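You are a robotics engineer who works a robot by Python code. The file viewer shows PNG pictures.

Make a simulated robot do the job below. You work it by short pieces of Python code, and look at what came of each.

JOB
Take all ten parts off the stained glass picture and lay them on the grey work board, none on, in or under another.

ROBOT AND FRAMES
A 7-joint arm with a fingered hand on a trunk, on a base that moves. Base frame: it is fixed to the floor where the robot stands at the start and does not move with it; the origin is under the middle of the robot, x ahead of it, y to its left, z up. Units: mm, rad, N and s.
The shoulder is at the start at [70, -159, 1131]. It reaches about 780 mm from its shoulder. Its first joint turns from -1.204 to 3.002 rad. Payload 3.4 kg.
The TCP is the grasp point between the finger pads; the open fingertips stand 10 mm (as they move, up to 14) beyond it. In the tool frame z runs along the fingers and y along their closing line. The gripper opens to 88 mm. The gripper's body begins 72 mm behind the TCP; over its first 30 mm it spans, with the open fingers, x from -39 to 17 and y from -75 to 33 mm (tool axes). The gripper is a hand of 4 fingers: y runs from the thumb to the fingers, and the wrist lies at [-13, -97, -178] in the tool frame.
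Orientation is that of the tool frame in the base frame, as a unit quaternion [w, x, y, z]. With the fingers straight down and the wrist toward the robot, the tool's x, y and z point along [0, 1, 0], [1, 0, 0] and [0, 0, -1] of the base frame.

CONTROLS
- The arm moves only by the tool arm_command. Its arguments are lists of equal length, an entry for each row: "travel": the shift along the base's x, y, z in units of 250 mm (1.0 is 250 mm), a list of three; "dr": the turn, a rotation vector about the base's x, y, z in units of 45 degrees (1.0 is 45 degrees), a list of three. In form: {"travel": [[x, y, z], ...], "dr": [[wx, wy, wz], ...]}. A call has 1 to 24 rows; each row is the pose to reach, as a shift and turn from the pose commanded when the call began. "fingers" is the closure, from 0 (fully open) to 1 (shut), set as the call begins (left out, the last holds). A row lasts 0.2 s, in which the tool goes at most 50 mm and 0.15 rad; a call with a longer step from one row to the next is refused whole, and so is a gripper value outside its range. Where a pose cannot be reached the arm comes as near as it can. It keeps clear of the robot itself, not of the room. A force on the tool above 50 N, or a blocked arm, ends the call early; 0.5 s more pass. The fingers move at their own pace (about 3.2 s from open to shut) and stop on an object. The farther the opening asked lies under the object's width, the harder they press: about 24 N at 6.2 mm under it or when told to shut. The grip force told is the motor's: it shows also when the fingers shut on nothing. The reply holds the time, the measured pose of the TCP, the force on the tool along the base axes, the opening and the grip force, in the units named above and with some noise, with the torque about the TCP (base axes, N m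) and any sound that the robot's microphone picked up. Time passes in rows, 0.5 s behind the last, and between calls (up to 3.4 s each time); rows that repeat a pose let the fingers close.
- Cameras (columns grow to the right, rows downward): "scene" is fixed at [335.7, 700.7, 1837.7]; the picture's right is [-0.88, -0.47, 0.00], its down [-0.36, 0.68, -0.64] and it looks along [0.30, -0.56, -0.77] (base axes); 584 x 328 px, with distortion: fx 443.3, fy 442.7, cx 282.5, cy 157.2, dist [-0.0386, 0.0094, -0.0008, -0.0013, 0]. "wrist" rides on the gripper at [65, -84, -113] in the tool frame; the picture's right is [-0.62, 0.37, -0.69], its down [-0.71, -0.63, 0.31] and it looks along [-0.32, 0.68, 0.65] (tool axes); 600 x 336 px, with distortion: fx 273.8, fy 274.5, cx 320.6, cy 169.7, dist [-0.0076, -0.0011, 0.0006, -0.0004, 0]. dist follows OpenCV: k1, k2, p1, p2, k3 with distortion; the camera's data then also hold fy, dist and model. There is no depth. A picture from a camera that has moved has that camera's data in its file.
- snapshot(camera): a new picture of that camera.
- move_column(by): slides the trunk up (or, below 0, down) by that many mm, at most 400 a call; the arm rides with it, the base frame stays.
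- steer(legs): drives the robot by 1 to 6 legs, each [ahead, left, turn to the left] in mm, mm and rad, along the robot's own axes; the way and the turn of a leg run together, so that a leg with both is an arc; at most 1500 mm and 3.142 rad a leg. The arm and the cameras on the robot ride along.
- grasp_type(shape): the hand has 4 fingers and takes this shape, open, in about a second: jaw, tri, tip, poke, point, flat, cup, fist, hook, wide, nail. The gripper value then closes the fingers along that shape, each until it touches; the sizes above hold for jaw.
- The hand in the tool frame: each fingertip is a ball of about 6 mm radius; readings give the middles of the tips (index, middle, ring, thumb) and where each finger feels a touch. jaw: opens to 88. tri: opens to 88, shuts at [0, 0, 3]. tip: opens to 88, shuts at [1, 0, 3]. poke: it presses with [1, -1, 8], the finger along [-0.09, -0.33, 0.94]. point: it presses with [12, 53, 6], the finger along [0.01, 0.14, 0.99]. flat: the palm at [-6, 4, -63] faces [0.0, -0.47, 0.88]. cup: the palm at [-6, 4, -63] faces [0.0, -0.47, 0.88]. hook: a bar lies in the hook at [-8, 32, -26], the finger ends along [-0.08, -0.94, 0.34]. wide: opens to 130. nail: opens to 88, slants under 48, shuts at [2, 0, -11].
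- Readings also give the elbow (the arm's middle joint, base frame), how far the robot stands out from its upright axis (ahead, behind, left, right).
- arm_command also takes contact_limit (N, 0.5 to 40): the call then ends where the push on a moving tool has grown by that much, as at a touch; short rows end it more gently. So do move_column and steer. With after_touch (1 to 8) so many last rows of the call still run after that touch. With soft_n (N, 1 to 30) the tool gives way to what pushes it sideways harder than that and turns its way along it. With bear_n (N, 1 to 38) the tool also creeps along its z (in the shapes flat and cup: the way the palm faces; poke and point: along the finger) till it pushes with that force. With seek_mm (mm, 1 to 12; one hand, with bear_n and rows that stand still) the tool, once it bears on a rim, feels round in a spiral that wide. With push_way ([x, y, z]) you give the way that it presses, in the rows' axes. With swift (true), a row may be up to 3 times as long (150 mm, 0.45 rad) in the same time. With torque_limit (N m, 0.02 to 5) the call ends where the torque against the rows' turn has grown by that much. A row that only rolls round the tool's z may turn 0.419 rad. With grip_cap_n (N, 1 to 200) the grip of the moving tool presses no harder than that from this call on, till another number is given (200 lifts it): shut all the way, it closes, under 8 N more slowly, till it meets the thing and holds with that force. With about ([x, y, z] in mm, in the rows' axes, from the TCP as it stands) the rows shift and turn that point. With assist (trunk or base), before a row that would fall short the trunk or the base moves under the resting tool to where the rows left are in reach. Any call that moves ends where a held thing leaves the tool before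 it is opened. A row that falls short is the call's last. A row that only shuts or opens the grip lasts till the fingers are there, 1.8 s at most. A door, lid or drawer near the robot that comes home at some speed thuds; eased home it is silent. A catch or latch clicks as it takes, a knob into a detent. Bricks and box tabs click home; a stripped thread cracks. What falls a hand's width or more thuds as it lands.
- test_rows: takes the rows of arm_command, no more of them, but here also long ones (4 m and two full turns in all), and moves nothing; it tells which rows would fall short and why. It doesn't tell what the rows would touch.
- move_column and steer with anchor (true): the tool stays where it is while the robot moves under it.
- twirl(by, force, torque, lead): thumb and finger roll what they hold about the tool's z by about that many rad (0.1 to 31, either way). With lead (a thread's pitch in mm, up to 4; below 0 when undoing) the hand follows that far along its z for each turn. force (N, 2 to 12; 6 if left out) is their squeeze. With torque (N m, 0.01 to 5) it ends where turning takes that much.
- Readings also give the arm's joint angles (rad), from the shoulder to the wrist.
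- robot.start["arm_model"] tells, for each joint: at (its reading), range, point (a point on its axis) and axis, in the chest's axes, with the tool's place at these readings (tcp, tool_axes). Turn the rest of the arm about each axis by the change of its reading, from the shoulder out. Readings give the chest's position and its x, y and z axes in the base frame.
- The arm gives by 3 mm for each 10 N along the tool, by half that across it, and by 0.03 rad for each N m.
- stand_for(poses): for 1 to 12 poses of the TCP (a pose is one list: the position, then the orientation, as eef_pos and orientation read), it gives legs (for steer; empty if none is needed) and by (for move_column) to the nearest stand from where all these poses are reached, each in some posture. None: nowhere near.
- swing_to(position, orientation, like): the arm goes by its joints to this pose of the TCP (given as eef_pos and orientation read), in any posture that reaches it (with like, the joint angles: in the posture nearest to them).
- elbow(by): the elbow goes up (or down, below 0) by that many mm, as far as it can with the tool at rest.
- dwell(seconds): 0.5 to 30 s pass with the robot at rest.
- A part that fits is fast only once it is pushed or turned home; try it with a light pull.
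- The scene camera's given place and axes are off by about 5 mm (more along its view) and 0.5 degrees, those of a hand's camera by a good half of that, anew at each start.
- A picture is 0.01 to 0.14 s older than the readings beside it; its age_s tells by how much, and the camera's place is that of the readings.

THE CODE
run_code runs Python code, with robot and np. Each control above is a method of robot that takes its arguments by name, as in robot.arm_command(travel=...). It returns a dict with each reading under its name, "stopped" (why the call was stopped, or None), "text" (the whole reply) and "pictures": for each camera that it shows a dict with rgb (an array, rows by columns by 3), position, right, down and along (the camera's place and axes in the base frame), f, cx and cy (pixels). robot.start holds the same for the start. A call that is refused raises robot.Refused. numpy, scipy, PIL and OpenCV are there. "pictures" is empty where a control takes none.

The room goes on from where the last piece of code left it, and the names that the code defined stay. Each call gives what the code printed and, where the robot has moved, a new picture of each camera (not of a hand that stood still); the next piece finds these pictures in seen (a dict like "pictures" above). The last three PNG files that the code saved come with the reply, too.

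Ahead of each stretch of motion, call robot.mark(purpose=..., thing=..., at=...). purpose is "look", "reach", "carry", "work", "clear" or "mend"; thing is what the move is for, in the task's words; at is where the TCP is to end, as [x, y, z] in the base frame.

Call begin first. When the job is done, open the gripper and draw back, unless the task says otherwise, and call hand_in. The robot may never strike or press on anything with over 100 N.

Request:
begin()

```text
The code runs in /workdir/runs/start0.
time_s: 0.0
eef_pos: [429.6, -417.3, 1125.1]
orientation: [-0.001, 0.707, 0.707, -0.001]
wrist_force: [0.2, 0.8, 0.0]
wrist_torque: [-0.01, 0.01, -0.01]
gripper_width: 87.6
grip_force: 0.0
shape: jaw
fingertips: [[5.1, 49.0, 1.9], [-9.5, 50.3, 2.8], [-22.9, 49.5, -0.4], [-0.8, -49.7, 1.8]]
joint angles: [2.927, 0.138, -0.82, 1.733, 0.737, -0.824, -1.234]
elbow: [147.5, -216.4, 1393.7]
trunk travel left (down, up): [-753.0, 87.0]
robot x, y, heading: [-1.8, -4.5, 0.001]
stands out: [493.0, 225.0, 226.0, 479.0]
chest position: [1.0, -0.5, 1130.1]
chest axes: [[1.0, 0.0, -0.0002], [0.0, 1.0, 0.0014], [0.0002, -0.0014, 1.0]]
at 0 s; pictures: scene, wrist
```

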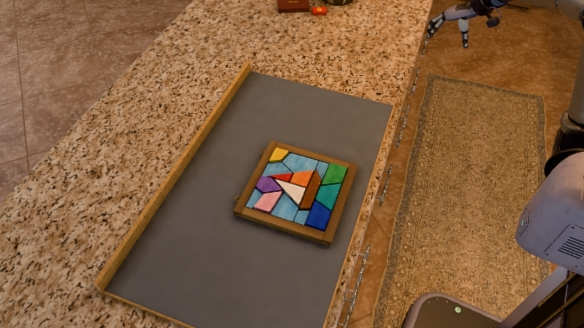

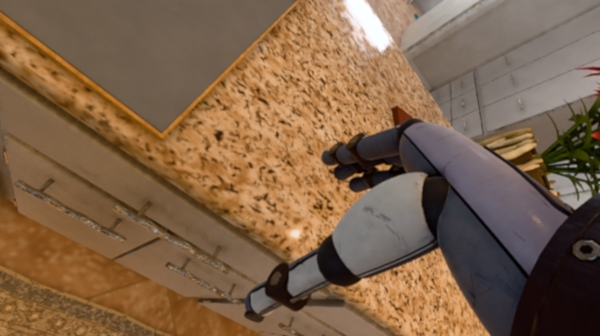

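```python
import cv2, json
from PIL import Image
s=robot.start
print(s.keys())
for k,v in s.items():
    if k not in('pictures','text'): print(k,v)
for c,p in s['pictures'].items():
    print(c,{k:v for k,v in p.items() if k!='rgb'})
im=s['pictures']['scene']['rgb']
Image.fromarray(im[120:260,220:380]).resize((1280,1120),Image.BICUBIC).save('a.png')
Image.fromarray(im).resize((1752,984),Image.BICUBIC).save('b.png')
```

```text
dict_keys(['stopped', 'text', 'time_s', 'eef_pos', 'orientation', 'wrist_force', 'wrist_torque', 'gripper_width', 'grip_force', 'shape', 'fingertips', 'joint angles', 'elbow', 'trunk travel left (down, up)', 'robot x, y, heading', 'stands out', 'chest position', 'chest axes', 'pictures', 'arm_model'])
stopped None
time_s 0.0
eef_pos [429.6, -417.3, 1125.1]
orientation [-0.001, 0.707, 0.707, -0.001]
wrist_force [0.2, 0.8, 0.0]
wrist_torque [-0.01, 0.01, -0.01]
gripper_width 87.6
grip_force 0.0
shape jaw
fingertips [[5.1, 49.0, 1.9], [-9.5, 50.3, 2.8], [-22.9, 49.5, -0.4], [-0.8, -49.7, 1.8]]
joint angles [2.927, 0.138, -0.82, 1.733, 0.737, -0.824, -1.234]
elbow [147.5, -216.4, 1393.7]
trunk travel left (down, up) [-753.0, 87.0]
robot x, y, heading [-1.8, -4.5, 0.001]
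stands out [493.0, 225.0, 226.0, 479.0]
chest position [1.0, -0.5, 1130.1]
chest axes [[1.0, 0.0, -0.0002], [0.0, 1.0, 0.0014], [0.0002, -0.0014, 1.0]]
arm_model {'at': [2.92674, 0.13788, -0.8203, 1.73364, 0.73635, -0.82292, -1.23395], 'range': [[-1.15192, 2.96706], [-0.40143, 2.56563], [-2.56563, 2.56563], [0.03491, 2.51327], [-2.86234, 2.86234], [-2.00713, 2.00713], [-3.00197, 3.00197]], 'point': [[69.8, -90.6, 0.4], [69.8, -157.2, 0.5], [87.5, -168.6, 81.7], [147.2, -216.0, 264.3], [212.5, -288.0, 253.4], [332.2, -425.7, 174.7], [365.3, -425.9, 130.8]], 'axis': [[0.0, -1.0, 0.0014], [0.977, -0.0003, -0.2131], [0.2111, -0.136, 0.968], [0.7345, 0.6755, -0.0652], [0.6022, -0.6931, -0.3962], [-0.7543, -0.3314, -0.5668], [0.6013, -0.002, -0.799]], 'slides': [False, False, False, False, False, False, False], 'tcp': [429.0, -413.6, -3.2], 'tool_axes': [[0.0005, 1.0, -0.0022], [1.0, -0.0005, -0.0006], [-0.0006, -0.0022, -1.0]]}
scene {'position': array([ 335.7,  700.7, 1837.7]), 'right': array([-0.8819, -0.4714,  0.    ]), 'down': array([-0.3624,  0.6778, -0.6397]), 'along': array([ 0.3016, -0.5642, -0.7686]), 'f': 443.3, 'cx': 282.5, 'cy': 157.2, 'fy': 442.7, 'dist': array([-0.0386,  0.0094, -0.0008, -0.0013,  0.    ]), 'model': 'radial', 'age_s': 0.045}
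wrist {'position': array([ 345.5, -352.8, 1239.4]), 'right': array([ 0.368 , -0.6223,  0.6909]), 'down': array([-0.6309, -0.713 , -0.306 ]), 'along': array([ 0.6831, -0.3233, -0.6549]), 'f': 273.8, 'cx': 320.6, 'cy': 169.7, 'fy': 274.5, 'dist': array([-0.0076, -0.0011,  0.0006, -0.0004,  0.    ]), 'model': 'radial', 'age_s': 0.036}
at 0 s; pictures: a.png, b.png
```

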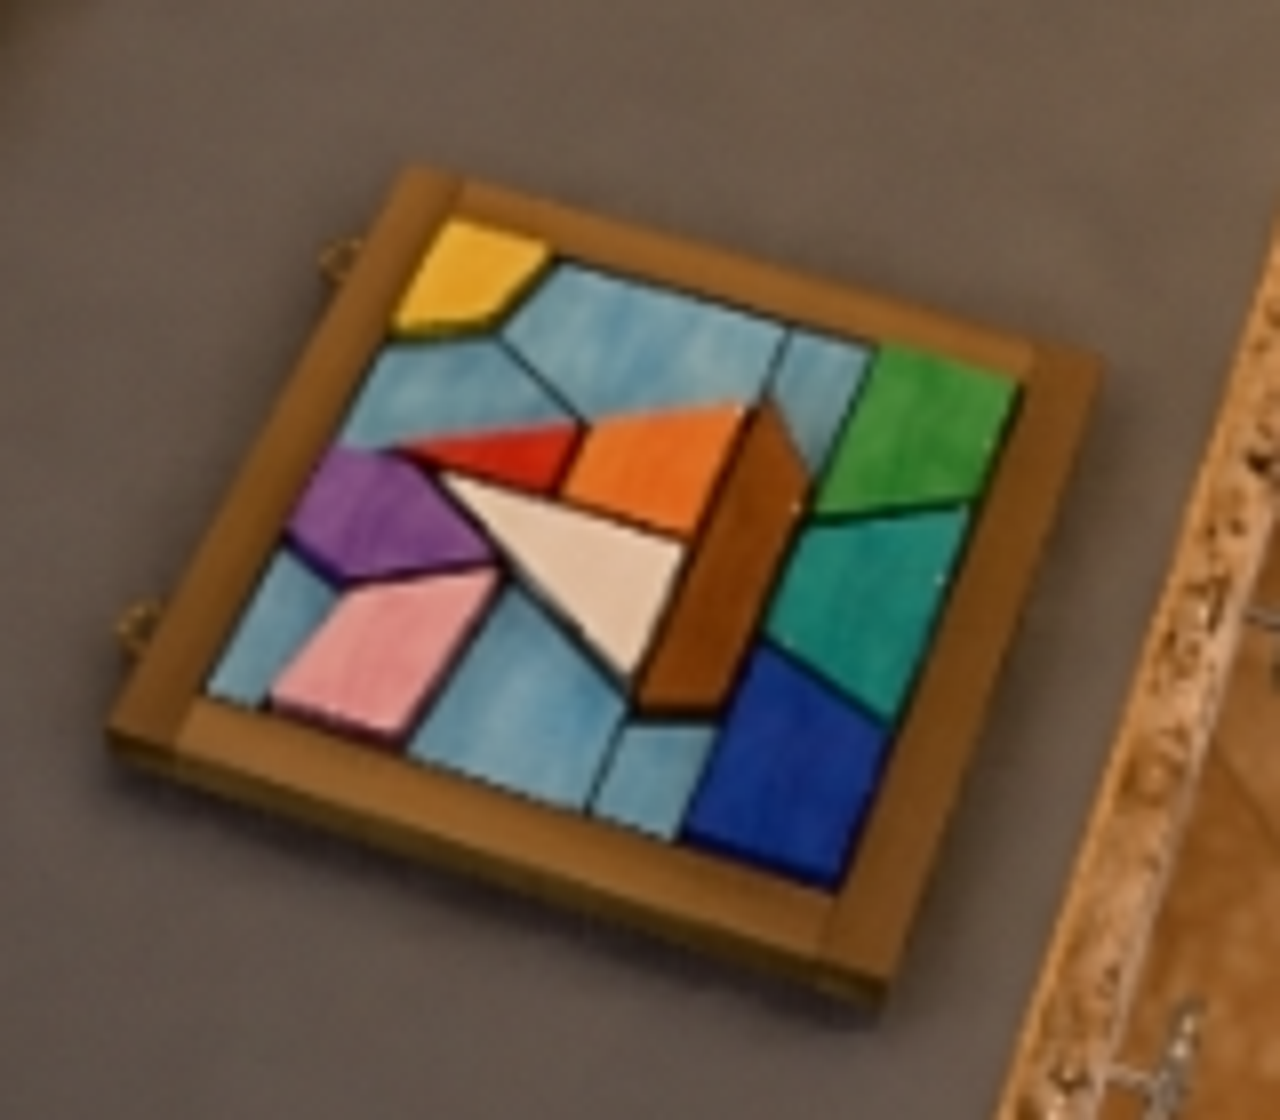

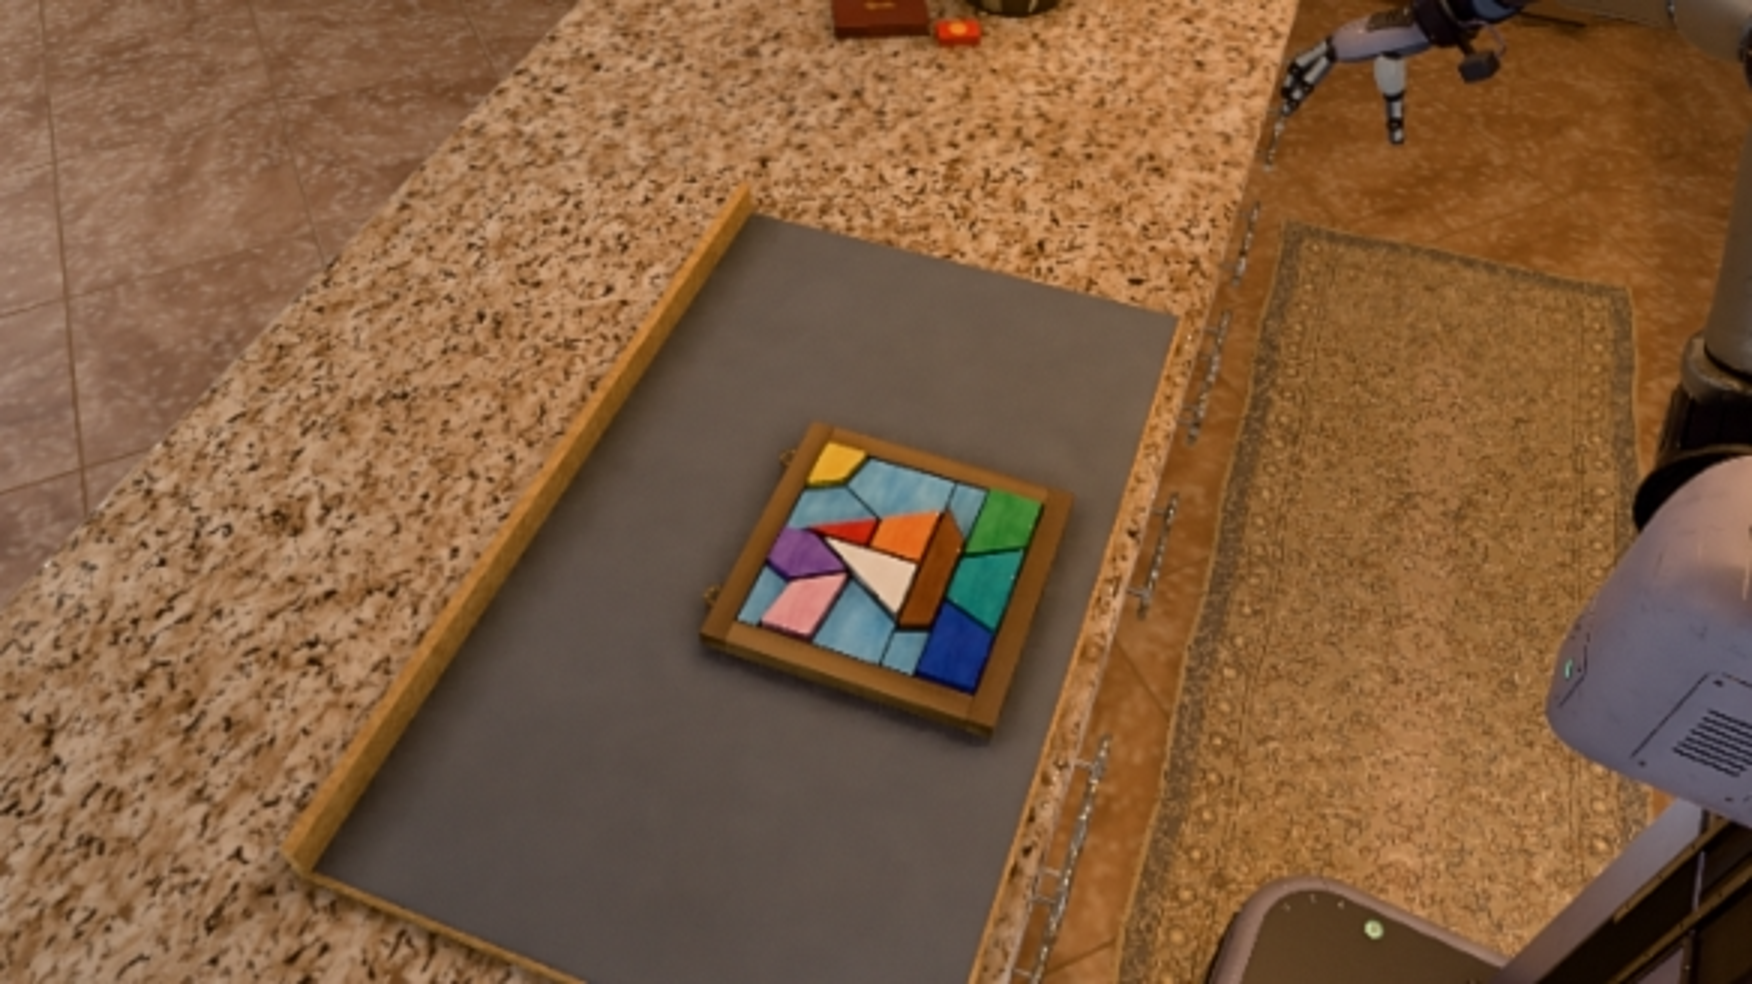

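```python
from scipy.spatial.transform import Rotation as Rot
def K_(p): return np.array([[p['f'],0,p['cx']],[0,p['fy'],p['cy']],[0,0,1.]])
def Rm(p): return np.array([p['right'],p['down'],p['along']],float)
def ray(p,uv):
    uv=np.array(uv,float).reshape(-1,1,2)
    n=cv2.undistortPoints(uv,K_(p),np.array(p['dist'],float)).reshape(-1,2)
    d=np.c_[n,np.ones(len(n))]@Rm(p)
    return d/np.linalg.norm(d,axis=1)[:,None]
def onz(p,uv,z):
    d=ray(p,uv); o=np.array(p['position'],float)
    return o+d*((z-o[2])/d[:,2])[:,None]
def proj(p,X):
    X=np.array(X,float).reshape(-1,3)
    c=(X-np.array(p['position']))@Rm(p).T
    x=c[:,0]/c[:,2]; y=c[:,1]/c[:,2]; r2=x*x+y*y
    k1,k2,p1,p2,k3=p['dist']
    rad=1+k1*r2+k2*r2**2+k3*r2**3
    xd=x*rad+2*p1*x*y+p2*(r2+2*x*x); yd=y*rad+p1*(r2+2*y*y)+2*p2*x*y
    uv=np.c_[p['f']*xd+p['cx'],p['fy']*yd+p['cy']]
    uv[c[:,2]<=0]=-1e4
    return uv
def tri(obs):
    A=np.zeros((3,3));b=np.zeros(3)
    for p,uv in obs:
        d=ray(p,uv)[0];M=np.eye(3)-np.outer(d,d);A+=M;b+=M@np.array(p['position'])
    X=np.linalg.solve(A,b)
    return X,[proj(p,X)[0]-uv for p,uv in obs]
def avg(cam,n=8):
    ps=[robot.snapshot(camera=cam)['pictures'][cam] for i in range(n)]
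    p=dict(ps[-1]); p['rgb']=np.mean([q['rgb'].astype(float) for q in ps],0).round().astype(np.uint8)
    for k in('position','right','down','along'): p[k]=np.mean([q[k] for q in ps],0)
    return p
S0=avg('scene',10); W0=avg('wrist',6)
def crop(p,x0,y0,x1,y1,k,name):
    Image.fromarray(p['rgb'][y0:y1,x0:x1]).resize(((x1-x0)*k,(y1-y0)*k),Image.BICUBIC).save(name)
crop(S0,370,85,420,125,16,'a.png')
crop(W0,130,105,200,155,12,'b.png')
crop(S0,225,130,365,255,9,'c.png')
print(robot.snapshot(camera='scene')['text'])
```

```text
taken
at 0 s; pictures: a.png, b.png, c.png
```

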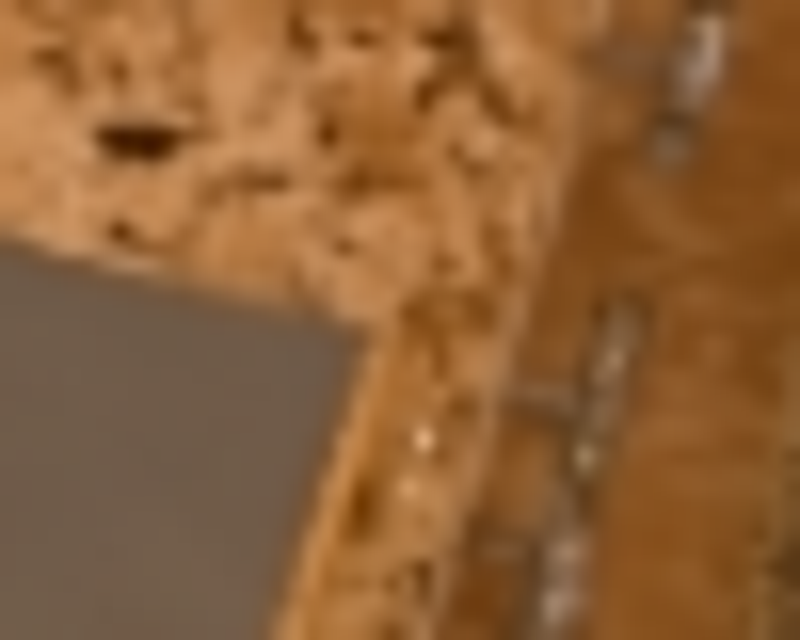

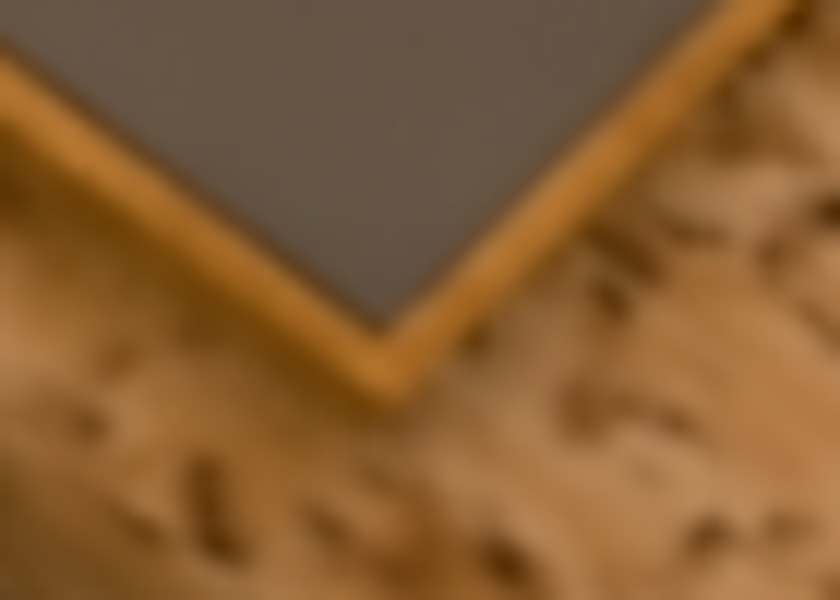

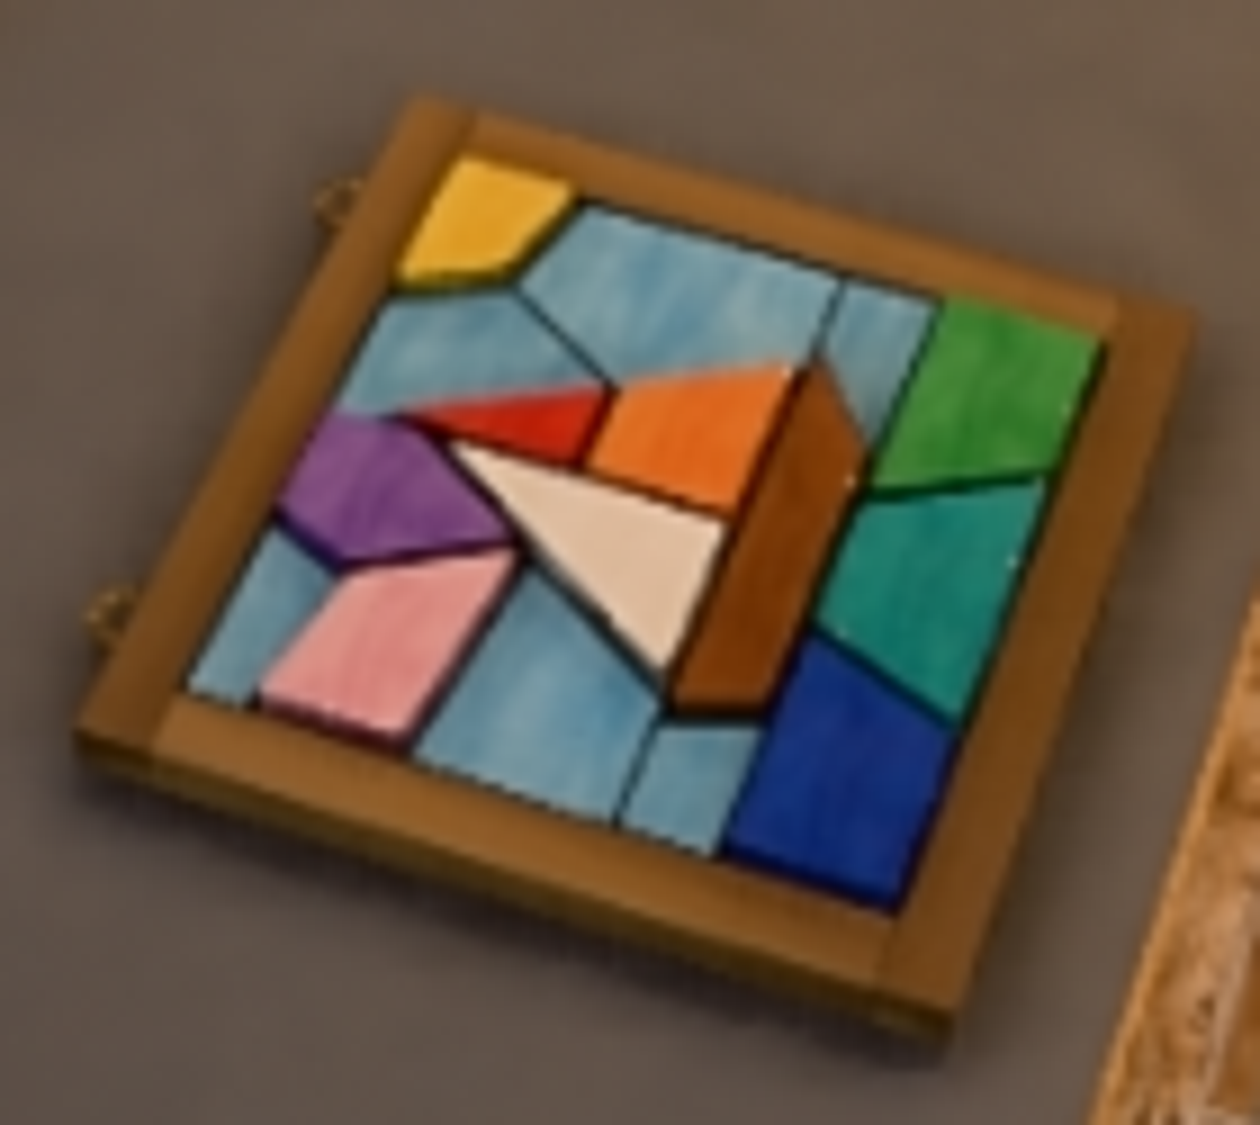

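```python
X,res=tri([(S0,np.array([370+372/16-.5,85+325/16-.5])),(W0,np.array([130+383/12-.5,105+340/12-.5]))])
print(X,res)
zb=X[2]
print(onz(S0,np.array([[752,213],[1179,317],[312,873],[968,983]])/3-.5,zb).round(1))
fr=np.array([[415,92],[1197,315],[955,1015],[75,735]])/9-.5+[225,130]
print(onz(S0,fr,zb+18).round(1))
def top(p,z,x0,x1,y0,y1,k=4,grid=20):
    # picture up = +x, left = +y
    xs=x1-(np.arange(int((x1-x0)*k))+.5)/k; ys=y1-(np.arange(int((y1-y0)*k))+.5)/k
    XX,YY=np.meshgrid(xs,ys,indexing='ij')
    uv=proj(p,np.c_[XX.ravel(),YY.ravel(),np.full(XX.size,z)]).reshape(*XX.shape,2).astype(np.float32)
    im=cv2.remap(p['rgb'],uv[...,0],uv[...,1],cv2.INTER_CUBIC)
    if grid:
        for x in range(int(np.ceil(x0/grid)*grid),int(x1)+1,grid):
            r=int((x1-x)*k); cv2.putText(im,str(x),(0,r+4),0,.4,(255,255,255),1)
            for y in range(int(np.ceil(y0/grid)*grid),int(y1)+1,grid):
                cv2.drawMarker(im,(int((y1-y)*k),r),(255,255,255),0,5,1)
        for y in range(int(np.ceil(y0/grid)*grid),int(y1)+1,grid):
            cv2.putText(im,str(y),(int((y1-y)*k)-10,12),0,.4,(255,255,255),1)
    return im
Image.fromarray(top(S0,zb+22,500,800,-120,200,3)).save('a.png')
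Image.fromarray(top(S0,zb,400,1000,-400,500,1.3,50)).save('b.png')
```

```text
[ 507.40556675 -309.31010092  925.49533797] [array([-1.83751667, -2.10332721]), array([-7.47785877,  3.31508875])]
[[ 955.5 -239.1  925.5]
 [ 499.7 -301.4  925.5]
 [ 857.   543.2  925.5]
 [ 409.2  391.2  925.5]]
[[744.2   5.  943.5]
 [503.4 -25.6 943.5]
 [471.8 214.5 943.5]
 [711.9 248.  943.5]]
at 0 s; pictures: a.png, b.png
```

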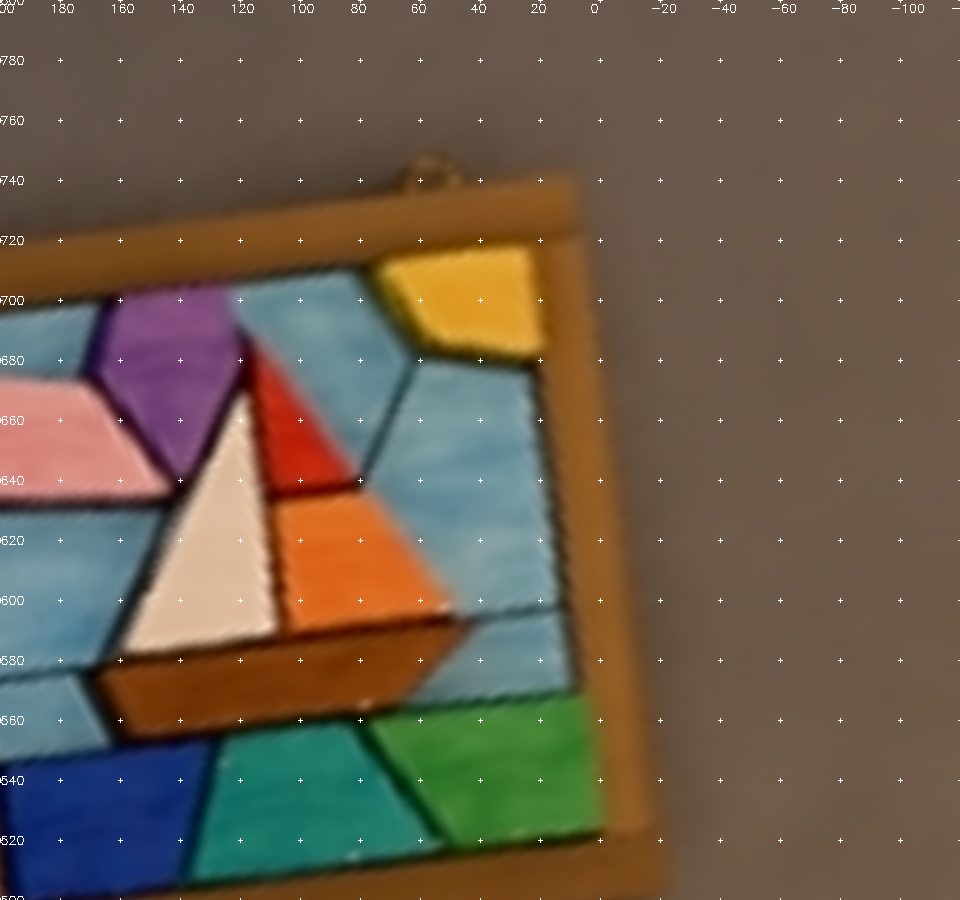

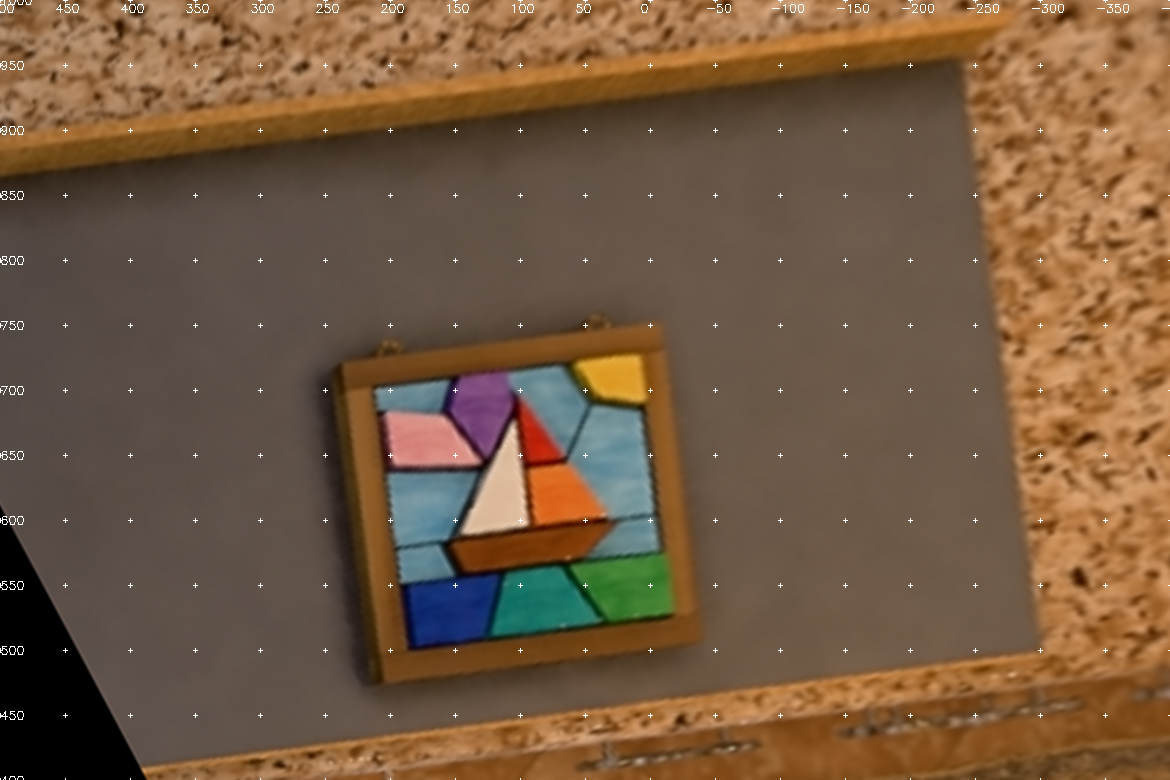

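```python
R0=np.array([[0,1,0],[1,0,0],[0,0,-1.]]).T
def Ryaw(deg): return Rot.from_euler('z',deg,degrees=True).as_matrix()@R0
def quat(R):
    q=Rot.from_matrix(R).as_quat(); return [float(q[3]),float(q[0]),float(q[1]),float(q[2])]
def q2R(q): return Rot.from_quat([q[1],q[2],q[3],q[0]]).as_matrix()
def pose(x,y,z,yaw): return [x,y,z]+quat(Ryaw(yaw))
P=[pose(543,30,950,8),pose(522,172,950,8),pose(700,43,950,2),pose(654,187,950,0),pose(688,143,950,92),pose(655,105,950,115),pose(615,128,950,82),pose(533,100,950,102),pose(560,-220,930,8),pose(720,-200,930,8),pose(700,-80,930,90),pose(688,143,1020,92)]
print(robot.stand_for(poses=P))
for p in P: print(p[:3],robot.stand_for(poses=[p])['text'])
for z in (200,250,300): print(z,onz(S0,np.array([[1215,983],[1255,895],[1300,878],[1480,950]])/3,z).round())
print(onz(S0,np.array([[1548,710],[1590,610]])/3,1100).round())
print(onz(S0,np.array([[1297,5],[1200,345],[1000,980]])/3,915).round())
print(onz(S0,np.array([[1105,745],[1040,960],[1225,320]])/3,820).round())
```

```text
{'stopped': None, 'text': 'legs: [[75.0, 0.0, 0.0], [0.0, 0.0, 0.524]]\nby: 0.0', 'legs': [[75.0, 0.0, 0.0], [0.0, 0.0, 0.524]], 'by': 0.0, 'pictures': {}}
[543, 30, 950] legs: []
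by: 0.0
[522, 172, 950] legs: [[0.0, 75.0, 0.0]]
by: 0.0
[700, 43, 950] legs: [[75.0, 150.0, 0.0]]
by: 0.0
[654, 187, 950] legs: [[75.0, 150.0, 0.0]]
by: 0.0
[688, 143, 950] legs: [[150.0, 75.0, 0.0], [0.0, 0.0, 0.262]]
by: 0.0
[655, 105, 950] legs: [[150.0, 75.0, 0.0], [0.0, 0.0, 0.262]]
by: 0.0
[615, 128, 950] legs: [[75.0, 0.0, 0.0], [0.0, 0.0, 0.262]]
by: 0.0
[533, 100, 950] legs: [[75.0, 0.0, 0.0]]
by: 0.0
[560, -220, 930] legs: []
by: 0.0
[720, -200, 930] legs: [[150.0, -75.0, 0.0]]
by: 0.0
[700, -80, 930] legs: [[150.0, 0.0, 0.0], [0.0, 0.0, 0.262]]
by: 0.0
[688, 143, 1020] legs: [[150.0, 75.0, 0.0], [0.0, 0.0, 0.262]]
by: 0.0
200 [[ 198.    5.  200.]
 [ 188. -126.  200.]
 [ 143. -175.  200.]
 [ -84. -188.  200.]]
250 [[ 202.   26.  250.]
 [ 193. -101.  250.]
 [ 149. -148.  250.]
 [ -71. -161.  250.]]
300 [[ 206.   48.  300.]
 [ 197.  -76.  300.]
 [ 155. -122.  300.]
 [ -59. -134.  300.]]
[[ 139.  124. 1100.]
 [ 127.   31. 1100.]]
[[ 555. -943.  915.]
 [ 468. -283.  915.]
 [ 390.  376.  915.]]
[[ 398.  118.  820.]
 [ 375.  314.  820.]
 [ 470. -435.  820.]]
at 0 s; pictures: scene, wrist
```

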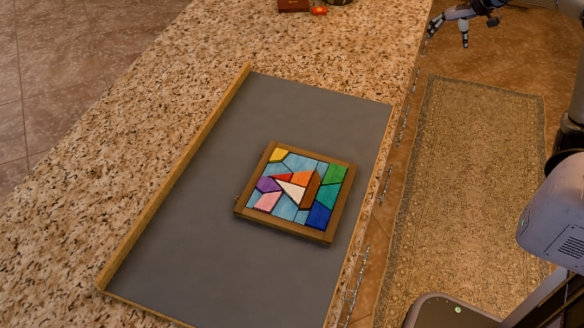

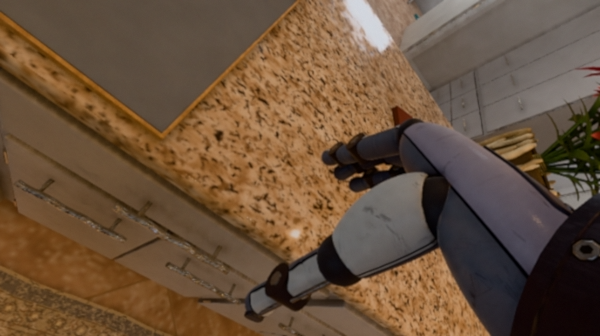

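```python
last=None
def show(r,keys=('stopped','time_s','eef_pos','wrist_force','gripper_width','grip_force')):
    global last; last=r
    print({k:r.get(k) for k in keys})
robot.mark(purpose='reach',thing='stained glass picture',at=[589,-194,1125])
r=robot.steer(legs=[[97,125,0.2]]); last=r
print(r['text'])
```

```text
time_s: 1.8
eef_pos: [588.3, -191.5, 1125.8]
orientation: [-0.001, 0.634, 0.774, -0.001]
wrist_force: [0.3, 0.4, -0.5]
wrist_torque: [-0.05, 0.02, 0.03]
gripper_width: 87.7
grip_force: 0.1
shape: jaw
fingertips: [[5.1, 49.0, 1.9], [-9.5, 50.3, 2.8], [-22.9, 49.5, -0.4], [-0.8, -49.7, 1.8]]
joint angles: [2.927, 0.138, -0.82, 1.733, 0.737, -0.824, -1.232]
elbow: [271.4, -56.2, 1395.7]
trunk travel left (down, up): [-753.0, 87.0]
robot x, y, heading: [84.3, 133.1, 0.194]
stands out: [494.0, 259.0, 262.0, 479.0]
chest position: [84.3, 129.8, 1129.9]
chest axes: [[0.9804, 0.1972, -0.0007], [-0.1972, 0.9804, 0.0007], [0.0008, -0.0005, 1.0]]
at 2 s; pictures: scene, wrist
```

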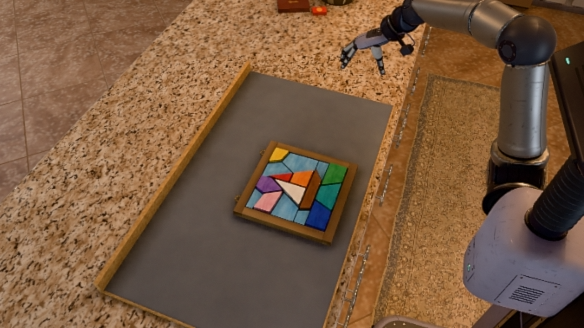

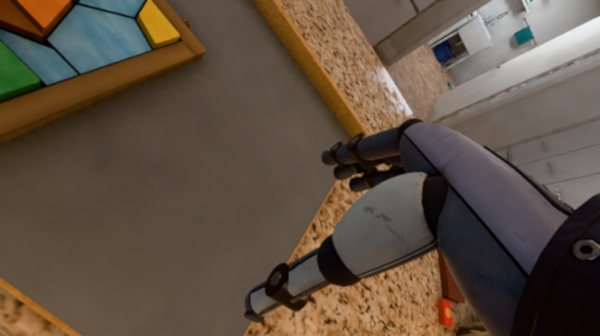

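```python
W1=avg('wrist',6)
crop(W1,0,0,220,150,6,'a.png')
from scipy.spatial.transform import Slerp
cmd={'p':np.array(last['eef_pos'],float),'R':q2R(last['orientation'])}
def sync():
    cmd['p']=np.array(last['eef_pos'],float); cmd['R']=q2R(last['orientation'])
def rows_for(ps,Rs):
    tr=[((np.array(p)-cmd['p'])/250).tolist() for p in ps]
    dr=[(Rot.from_matrix(R@cmd['R'].T).as_rotvec()/(np.pi/4)).tolist() for R in Rs]
    return tr,dr
def path(pts,R1=None,step=35,rstep=0.12,nmin=1,rot_span=(0,1),smooth=2):
    P=[cmd['p']]+[np.array(p,float) for p in pts]
    for _ in range(smooth if len(P)>2 else 0):
        Q=[P[0]]
        for i in range(1,len(P)-1):
            a,b,c=P[i-1],P[i],P[i+1]
            la,lc=np.linalg.norm(a-b),np.linalg.norm(c-b); d=0.35*min(la,lc)
            Q+=[b+(a-b)*d/la,b+(c-b)*d/lc]
        P=Q+[P[-1]]
    P=np.array(P); L=np.r_[0,np.cumsum(np.linalg.norm(np.diff(P,axis=0),axis=1))]
    R1=cmd['R'] if R1 is None else R1
    rv=Rot.from_matrix(R1@cmd['R'].T).as_rotvec()
    n=max(nmin,1)
    while True:
        t=np.arange(0,n+1)/n; s=0.45*t+0.55*(3*t*t-2*t**3)
        u=np.clip((s-rot_span[0])/(rot_span[1]-rot_span[0]),0,1)
        if np.diff(s).max()*L[-1]<=step and np.diff(u).max()*np.linalg.norm(rv)<=rstep: break
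        n+=1
    ps=[np.array([np.interp(si*L[-1],L,P[:,k]) for k in range(3)]) for si in s[1:]]
    Rs=[Rot.from_rotvec(rv*ui).as_matrix()@cmd['R'] for ui in u[1:]]
    return ps,Rs
def run(ps,Rs,**kw):
    global last
    tr,dr=rows_for(ps,Rs)
    r=robot.arm_command(travel=tr,dr=dr,**kw); last=r
    if r['stopped'] or 'bear_n' in kw: cmd['p']=np.array(r['eef_pos'],float); cmd['R']=Rs[-1] if not r['stopped'] else q2R(r['orientation'])
    else: cmd['p']=np.array(ps[-1],float); cmd['R']=Rs[-1]
    return r
def test(ps,Rs):
    tr,dr=rows_for(ps,Rs); print(robot.test_rows(travel=tr,dr=dr)['text'])
test([p[:3] for p in P],[q2R(p[3:]) for p in P])
```

```text
would fall short: row 2, 3, 5, 6, 7, 8, 9, 10, 11, 12 (row 2: the arm would meet the robot's body; short by 93.0 mm and 0.0 rad; another posture of the arm reaches the last pose; with assist the robot looks for a place from which the rows are in reach)
fingertips at the last pose, as now bent (base frame): [[680.0, 192.0, 1019.0], [694.0, 194.0, 1018.0], [708.0, 194.0, 1021.0], [688.0, 93.0, 1019.0]]
at 2 s; pictures: scene, wrist, a.png
```

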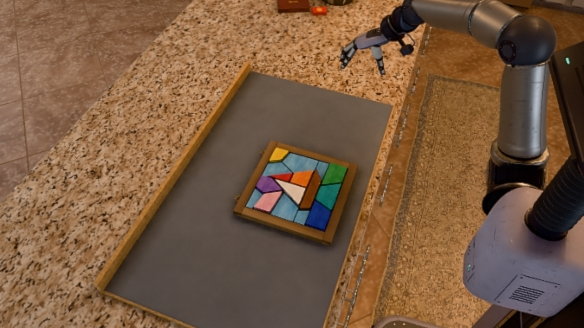

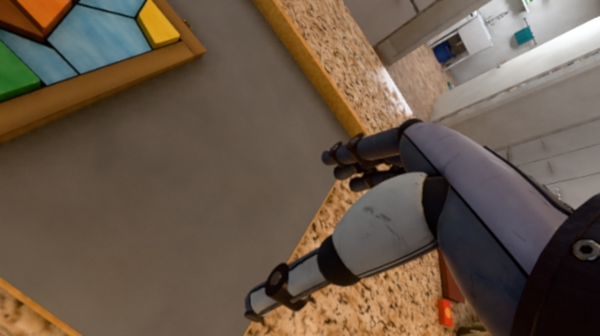

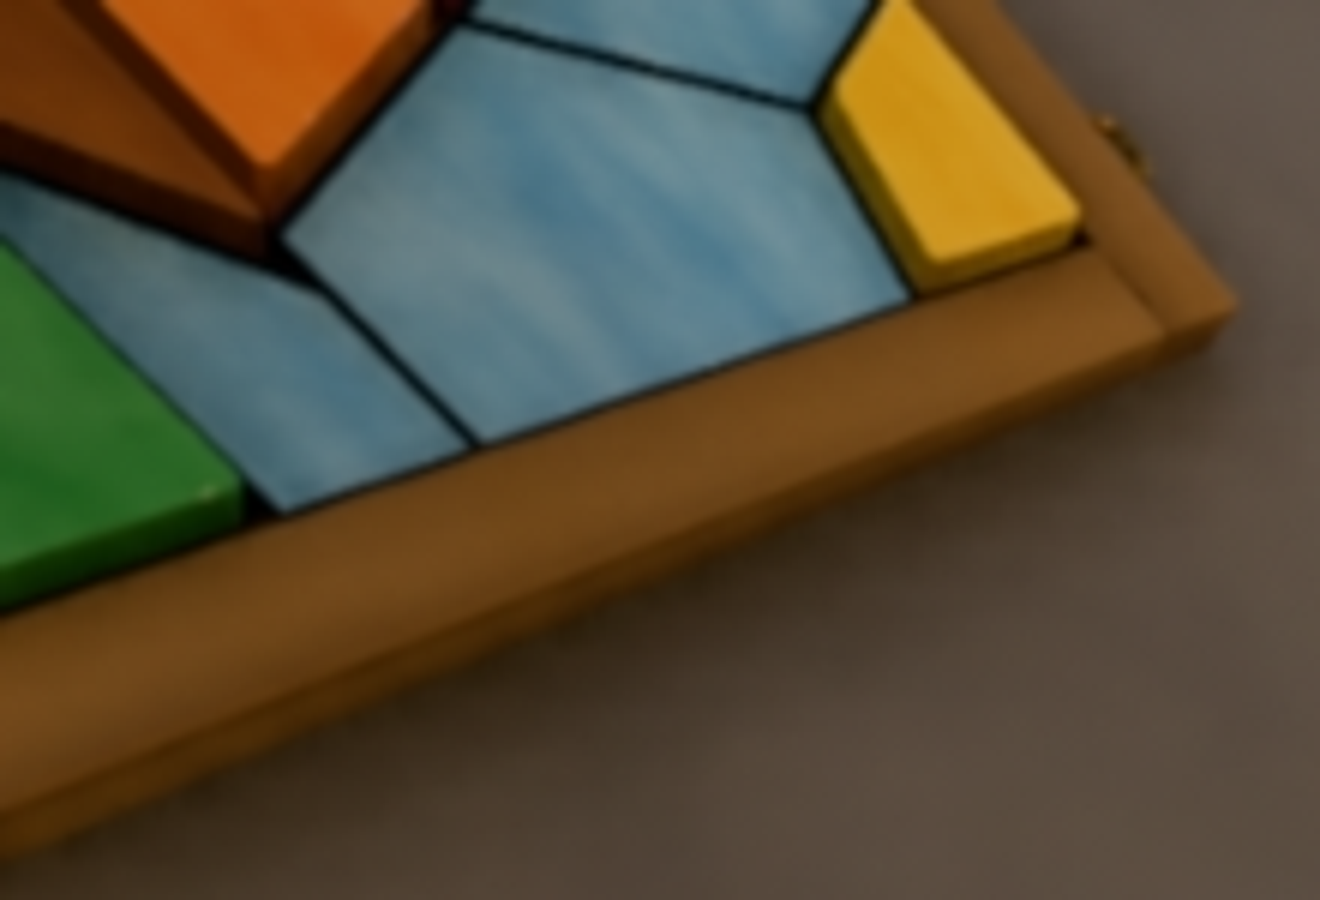

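```python
from scipy.optimize import least_squares
AM=robot.start['arm_model']
qa=np.array(AM['at']);PT=np.array(AM['point']);AX=np.array(AM['axis']);RG=np.array(AM['range'])
def fk(q,r=None):
    r=r or last
    R=np.eye(3);t=np.zeros(3);pts=[]
    for i in range(7):
        pts.append(R@PT[i]+t)
        Ri=Rot.from_rotvec(AX[i]/np.linalg.norm(AX[i])*(q[i]-qa[i])).as_matrix()
        t=R@(PT[i]-Ri@PT[i])+t; R=R@Ri
    C=np.array(r['chest axes']).T;c=np.array(r['chest position'])
    return C@(R@np.array(AM['tcp'])+t)+c, C@R@np.array(AM['tool_axes']).T, np.array(pts)@C.T+c
print(fk(last['joint angles']))
def ik(p,R,ez,q0):
    def f(q):
        a,b,c=fk(q)
        return np.r_[a-p,200*Rot.from_matrix(b@R.T).as_rotvec(),0.1*(c[3,2]-ez)]
    s=least_squares(f,np.clip(q0,RG[:,0]+1e-3,RG[:,1]-1e-3),bounds=(RG[:,0],RG[:,1]))
    return s.x,np.linalg.norm(s.fun[:6]),fk(s.x)[2][3]
q=np.array(last['joint angles'])
np.set_printoptions(suppress=True,precision=2,linewidth=160)
for ez in (1380,1330,1280,1230,1180,1130,1080):
    q,e,el=ik(np.array([600,10,1050.]),Ryaw(8),ez,q); print('EZ',ez,q,round(e,1),el.round())
    if ez in(1280,1180,1080):
        qq=q
        for p in P:
            qq,e,el=ik(np.array(p[:3]),q2R(p[3:]),ez,q); print('   ',p[:3],qq,round(e,1),el.round())
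```

```text
(array([ 586.61453204, -190.76584246, 1126.42526859]), array([[-1.95831339e-01,  9.80674611e-01, -5.55123632e-04],
       [ 9.80676964e-01,  1.95832014e-01,  4.36771711e-04],
       [ 5.89369164e-04, -4.74329424e-04, -1.00000280e+00]]), array([[ 170.59856   ,   54.74012   , 1130.18772   ],
       [ 183.73215828,  -10.55457035, 1130.2411    ],
       [ 203.37926307,  -18.29528353, 1211.42400066],
       [ 271.36435671,  -53.10986637, 1393.95844385],
       [ 349.60034632, -110.79360058, 1383.03105586],
       [ 494.14099678, -222.11717124, 1304.2785064 ],
       [ 526.6199657 , -215.69589971, 1260.3824096 ]]))
EZ 1380 [ 2.83 -0.3  -0.42  2.09  1.26 -0.51 -1.19] 0.0 [ 274.   81. 1380.]
EZ 1330 [ 2.78 -0.4  -0.5   2.09  1.37 -0.61 -1.24] 0.2 [ 279.  107. 1367.]
EZ 1280 [ 2.78 -0.4  -0.5   2.09  1.37 -0.61 -1.24] 0.5 [ 279.  107. 1367.]
    [543, 30, 950] [ 2.69 -0.4  -0.32  2.38  2.15 -0.53 -1.97] 0.5 [ 299.  116. 1354.]
    [522, 172, 950] [ 2.85 -0.4   0.23  2.28  2.86 -0.11 -2.36] 4.9 [ 259.  122. 1366.]
    [700, 43, 950] [ 2.29 -0.4  -0.54  1.69  1.58 -0.48 -1.11] 0.0 [ 375.  126. 1284.]
    [654, 187, 950] [ 2.49 -0.4   0.01  1.72 -0.08 -0.16  0.63] 0.3 [ 337.  132. 1318.]
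    [688, 143, 950] [ 2.11  0.08 -0.05  1.06  0.73 -1.12 -1.85] 0.5 [ 437.   17. 1249.]
    [655, 105, 950] [ 2.11  0.12 -0.07  1.05  0.61 -1.36 -2.17] 0.6 [ 439.    6. 1247.]
    [615, 128, 950] [ 2.26 -0.39 -0.54  1.64  1.47 -1.26 -2.19] 0.0 [ 381.  123. 1280.]
    [533, 100, 950] [ 2.45  0.73  0.38  1.89 -0.22 -0.76 -1.53] 0.0 [ 373. -154. 1280.]
    [560, -220, 930] [ 2.19  0.08 -1.06  1.95  1.82 -1.08 -2.06] 0.0 [ 422.  -12. 1280.]
    [720, -200, 930] [ 2.3   0.52 -0.41  1.29  0.82 -0.48 -1.26] 0.1 [ 404. -118. 1268.]
    [700, -80, 930] [ 1.97  0.47 -0.19  0.77  0.62 -1.41 -2.06] 2.1 [ 444.  -92. 1200.]
    [688, 143, 1020] [ 2.22  0.07 -0.05  1.02  0.69 -1.24 -1.74] 0.1 [ 423.   16. 1276.]
EZ 1230 [ 2.78 -0.4  -0.5   2.09  1.37 -0.61 -1.24] 0.8 [ 280.  107. 1367.]
EZ 1180 [ 2.78 -0.4  -0.51  2.09  1.37 -0.62 -1.24] 1.1 [ 280.  107. 1367.]
    [543, 30, 950] [ 2.69 -0.4  -0.32  2.38  2.15 -0.53 -1.97] 1.2 [ 300.  116. 1353.]
    [522, 172, 950] [ 2.85 -0.4   0.23  2.28  2.86 -0.11 -2.36] 4.9 [ 259.  122. 1366.]
    [700, 43, 950] [ 2.28 -0.4  -0.54  1.69  1.58 -0.48 -1.1 ] 1.1 [ 376.  126. 1283.]
    [654, 187, 950] [ 2.49 -0.4   0.01  1.71 -0.08 -0.16  0.63] 1.0 [ 338.  132. 1317.]
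    [688, 143, 950] [ 1.81 -0.4  -1.09  1.05  1.77 -1.63 -2.02] 0.0 [ 425.  124. 1180.]
    [655, 105, 950] [ 1.8  -0.34 -1.1   1.04  1.61 -1.84 -2.4 ] 0.0 [ 432.  111. 1180.]
    [615, 128, 950] [ 2.25 -0.4  -0.57  1.63  1.49 -1.29 -2.19] 1.3 [ 381.  126. 1276.]
    [533, 100, 950] [ 2.37 -0.4  -0.52  1.88  1.31 -1.39 -2.58] 1.4 [ 362.  124. 1302.]
    [560, -220, 930] [ 1.77 -0.08 -1.35  1.95  2.09 -1.48 -1.89] 0.0 [ 456.   39. 1180.]
    [720, -200, 930] [ 1.79  0.04 -1.21  1.29  1.92 -1.12 -1.43] 0.0 [ 460.    5. 1180.]
    [700, -80, 930] [ 1.84  0.27 -0.73  0.73  1.22 -1.6  -2.18] 0.0 [ 458.  -50. 1180.]
    [688, 143, 1020] [ 1.86 -0.4  -1.25  1.01  1.84 -1.78 -1.91] 0.8 [ 422.  123. 1197.]
EZ 1130 [ 2.77 -0.4  -0.51  2.09  1.37 -0.62 -1.24] 1.4 [ 280.  107. 1366.]
EZ 1080 [ 2.77 -0.4  -0.51  2.08  1.37 -0.62 -1.24] 1.7 [ 281.  108. 1366.]
    [543, 30, 950] [ 2.69 -0.4  -0.33  2.38  2.15 -0.53 -1.97] 2.0 [ 301.  116. 1352.]
    [522, 172, 950] [ 2.85 -0.4   0.23  2.27  2.86 -0.11 -2.36] 5.0 [ 260.  122. 1366.]
    [700, 43, 950] [ 2.27 -0.4  -0.55  1.68  1.57 -0.49 -1.1 ] 2.1 [ 377.  126. 1282.]
    [654, 187, 950] [ 2.49 -0.4   0.01  1.71 -0.08 -0.16  0.62] 1.7 [ 338.  132. 1316.]
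    [688, 143, 950] [ 1.7  -0.4  -1.3   1.    1.94 -1.73 -1.97] 4.6 [ 429.  124. 1156.]
    [655, 105, 950] [ 1.62 -0.4  -1.47  1.04  1.93 -2.01 -2.36] 0.7 [ 431.  122. 1140.]
    [615, 128, 950] [ 2.24 -0.4  -0.57  1.62  1.49 -1.3  -2.19] 2.6 [ 383.  126. 1274.]
    [533, 100, 950] [ 2.36 -0.4  -0.52  1.87  1.31 -1.4  -2.58] 2.6 [ 363.  124. 1300.]
    [560, -220, 930] [ 1.38 -0.11 -1.64  1.95  2.37 -1.78 -1.66] 0.0 [ 454.   46. 1080.]
    [720, -200, 930] [ 1.37  0.01 -1.76  1.29  2.42 -1.45 -1.2 ] 0.0 [ 459.   14. 1080.]
    [700, -80, 930] [ 1.41  0.15 -1.86  0.73  2.48 -2.01 -2.06] 0.2 [ 462.  -24. 1094.]
    [688, 143, 1020] [ 1.55 -0.4  -1.88  1.    2.41 -2.01 -1.75] 1.7 [ 430.  125. 1133.]
at 2 s; pictures: none, as the robot has not moved
```

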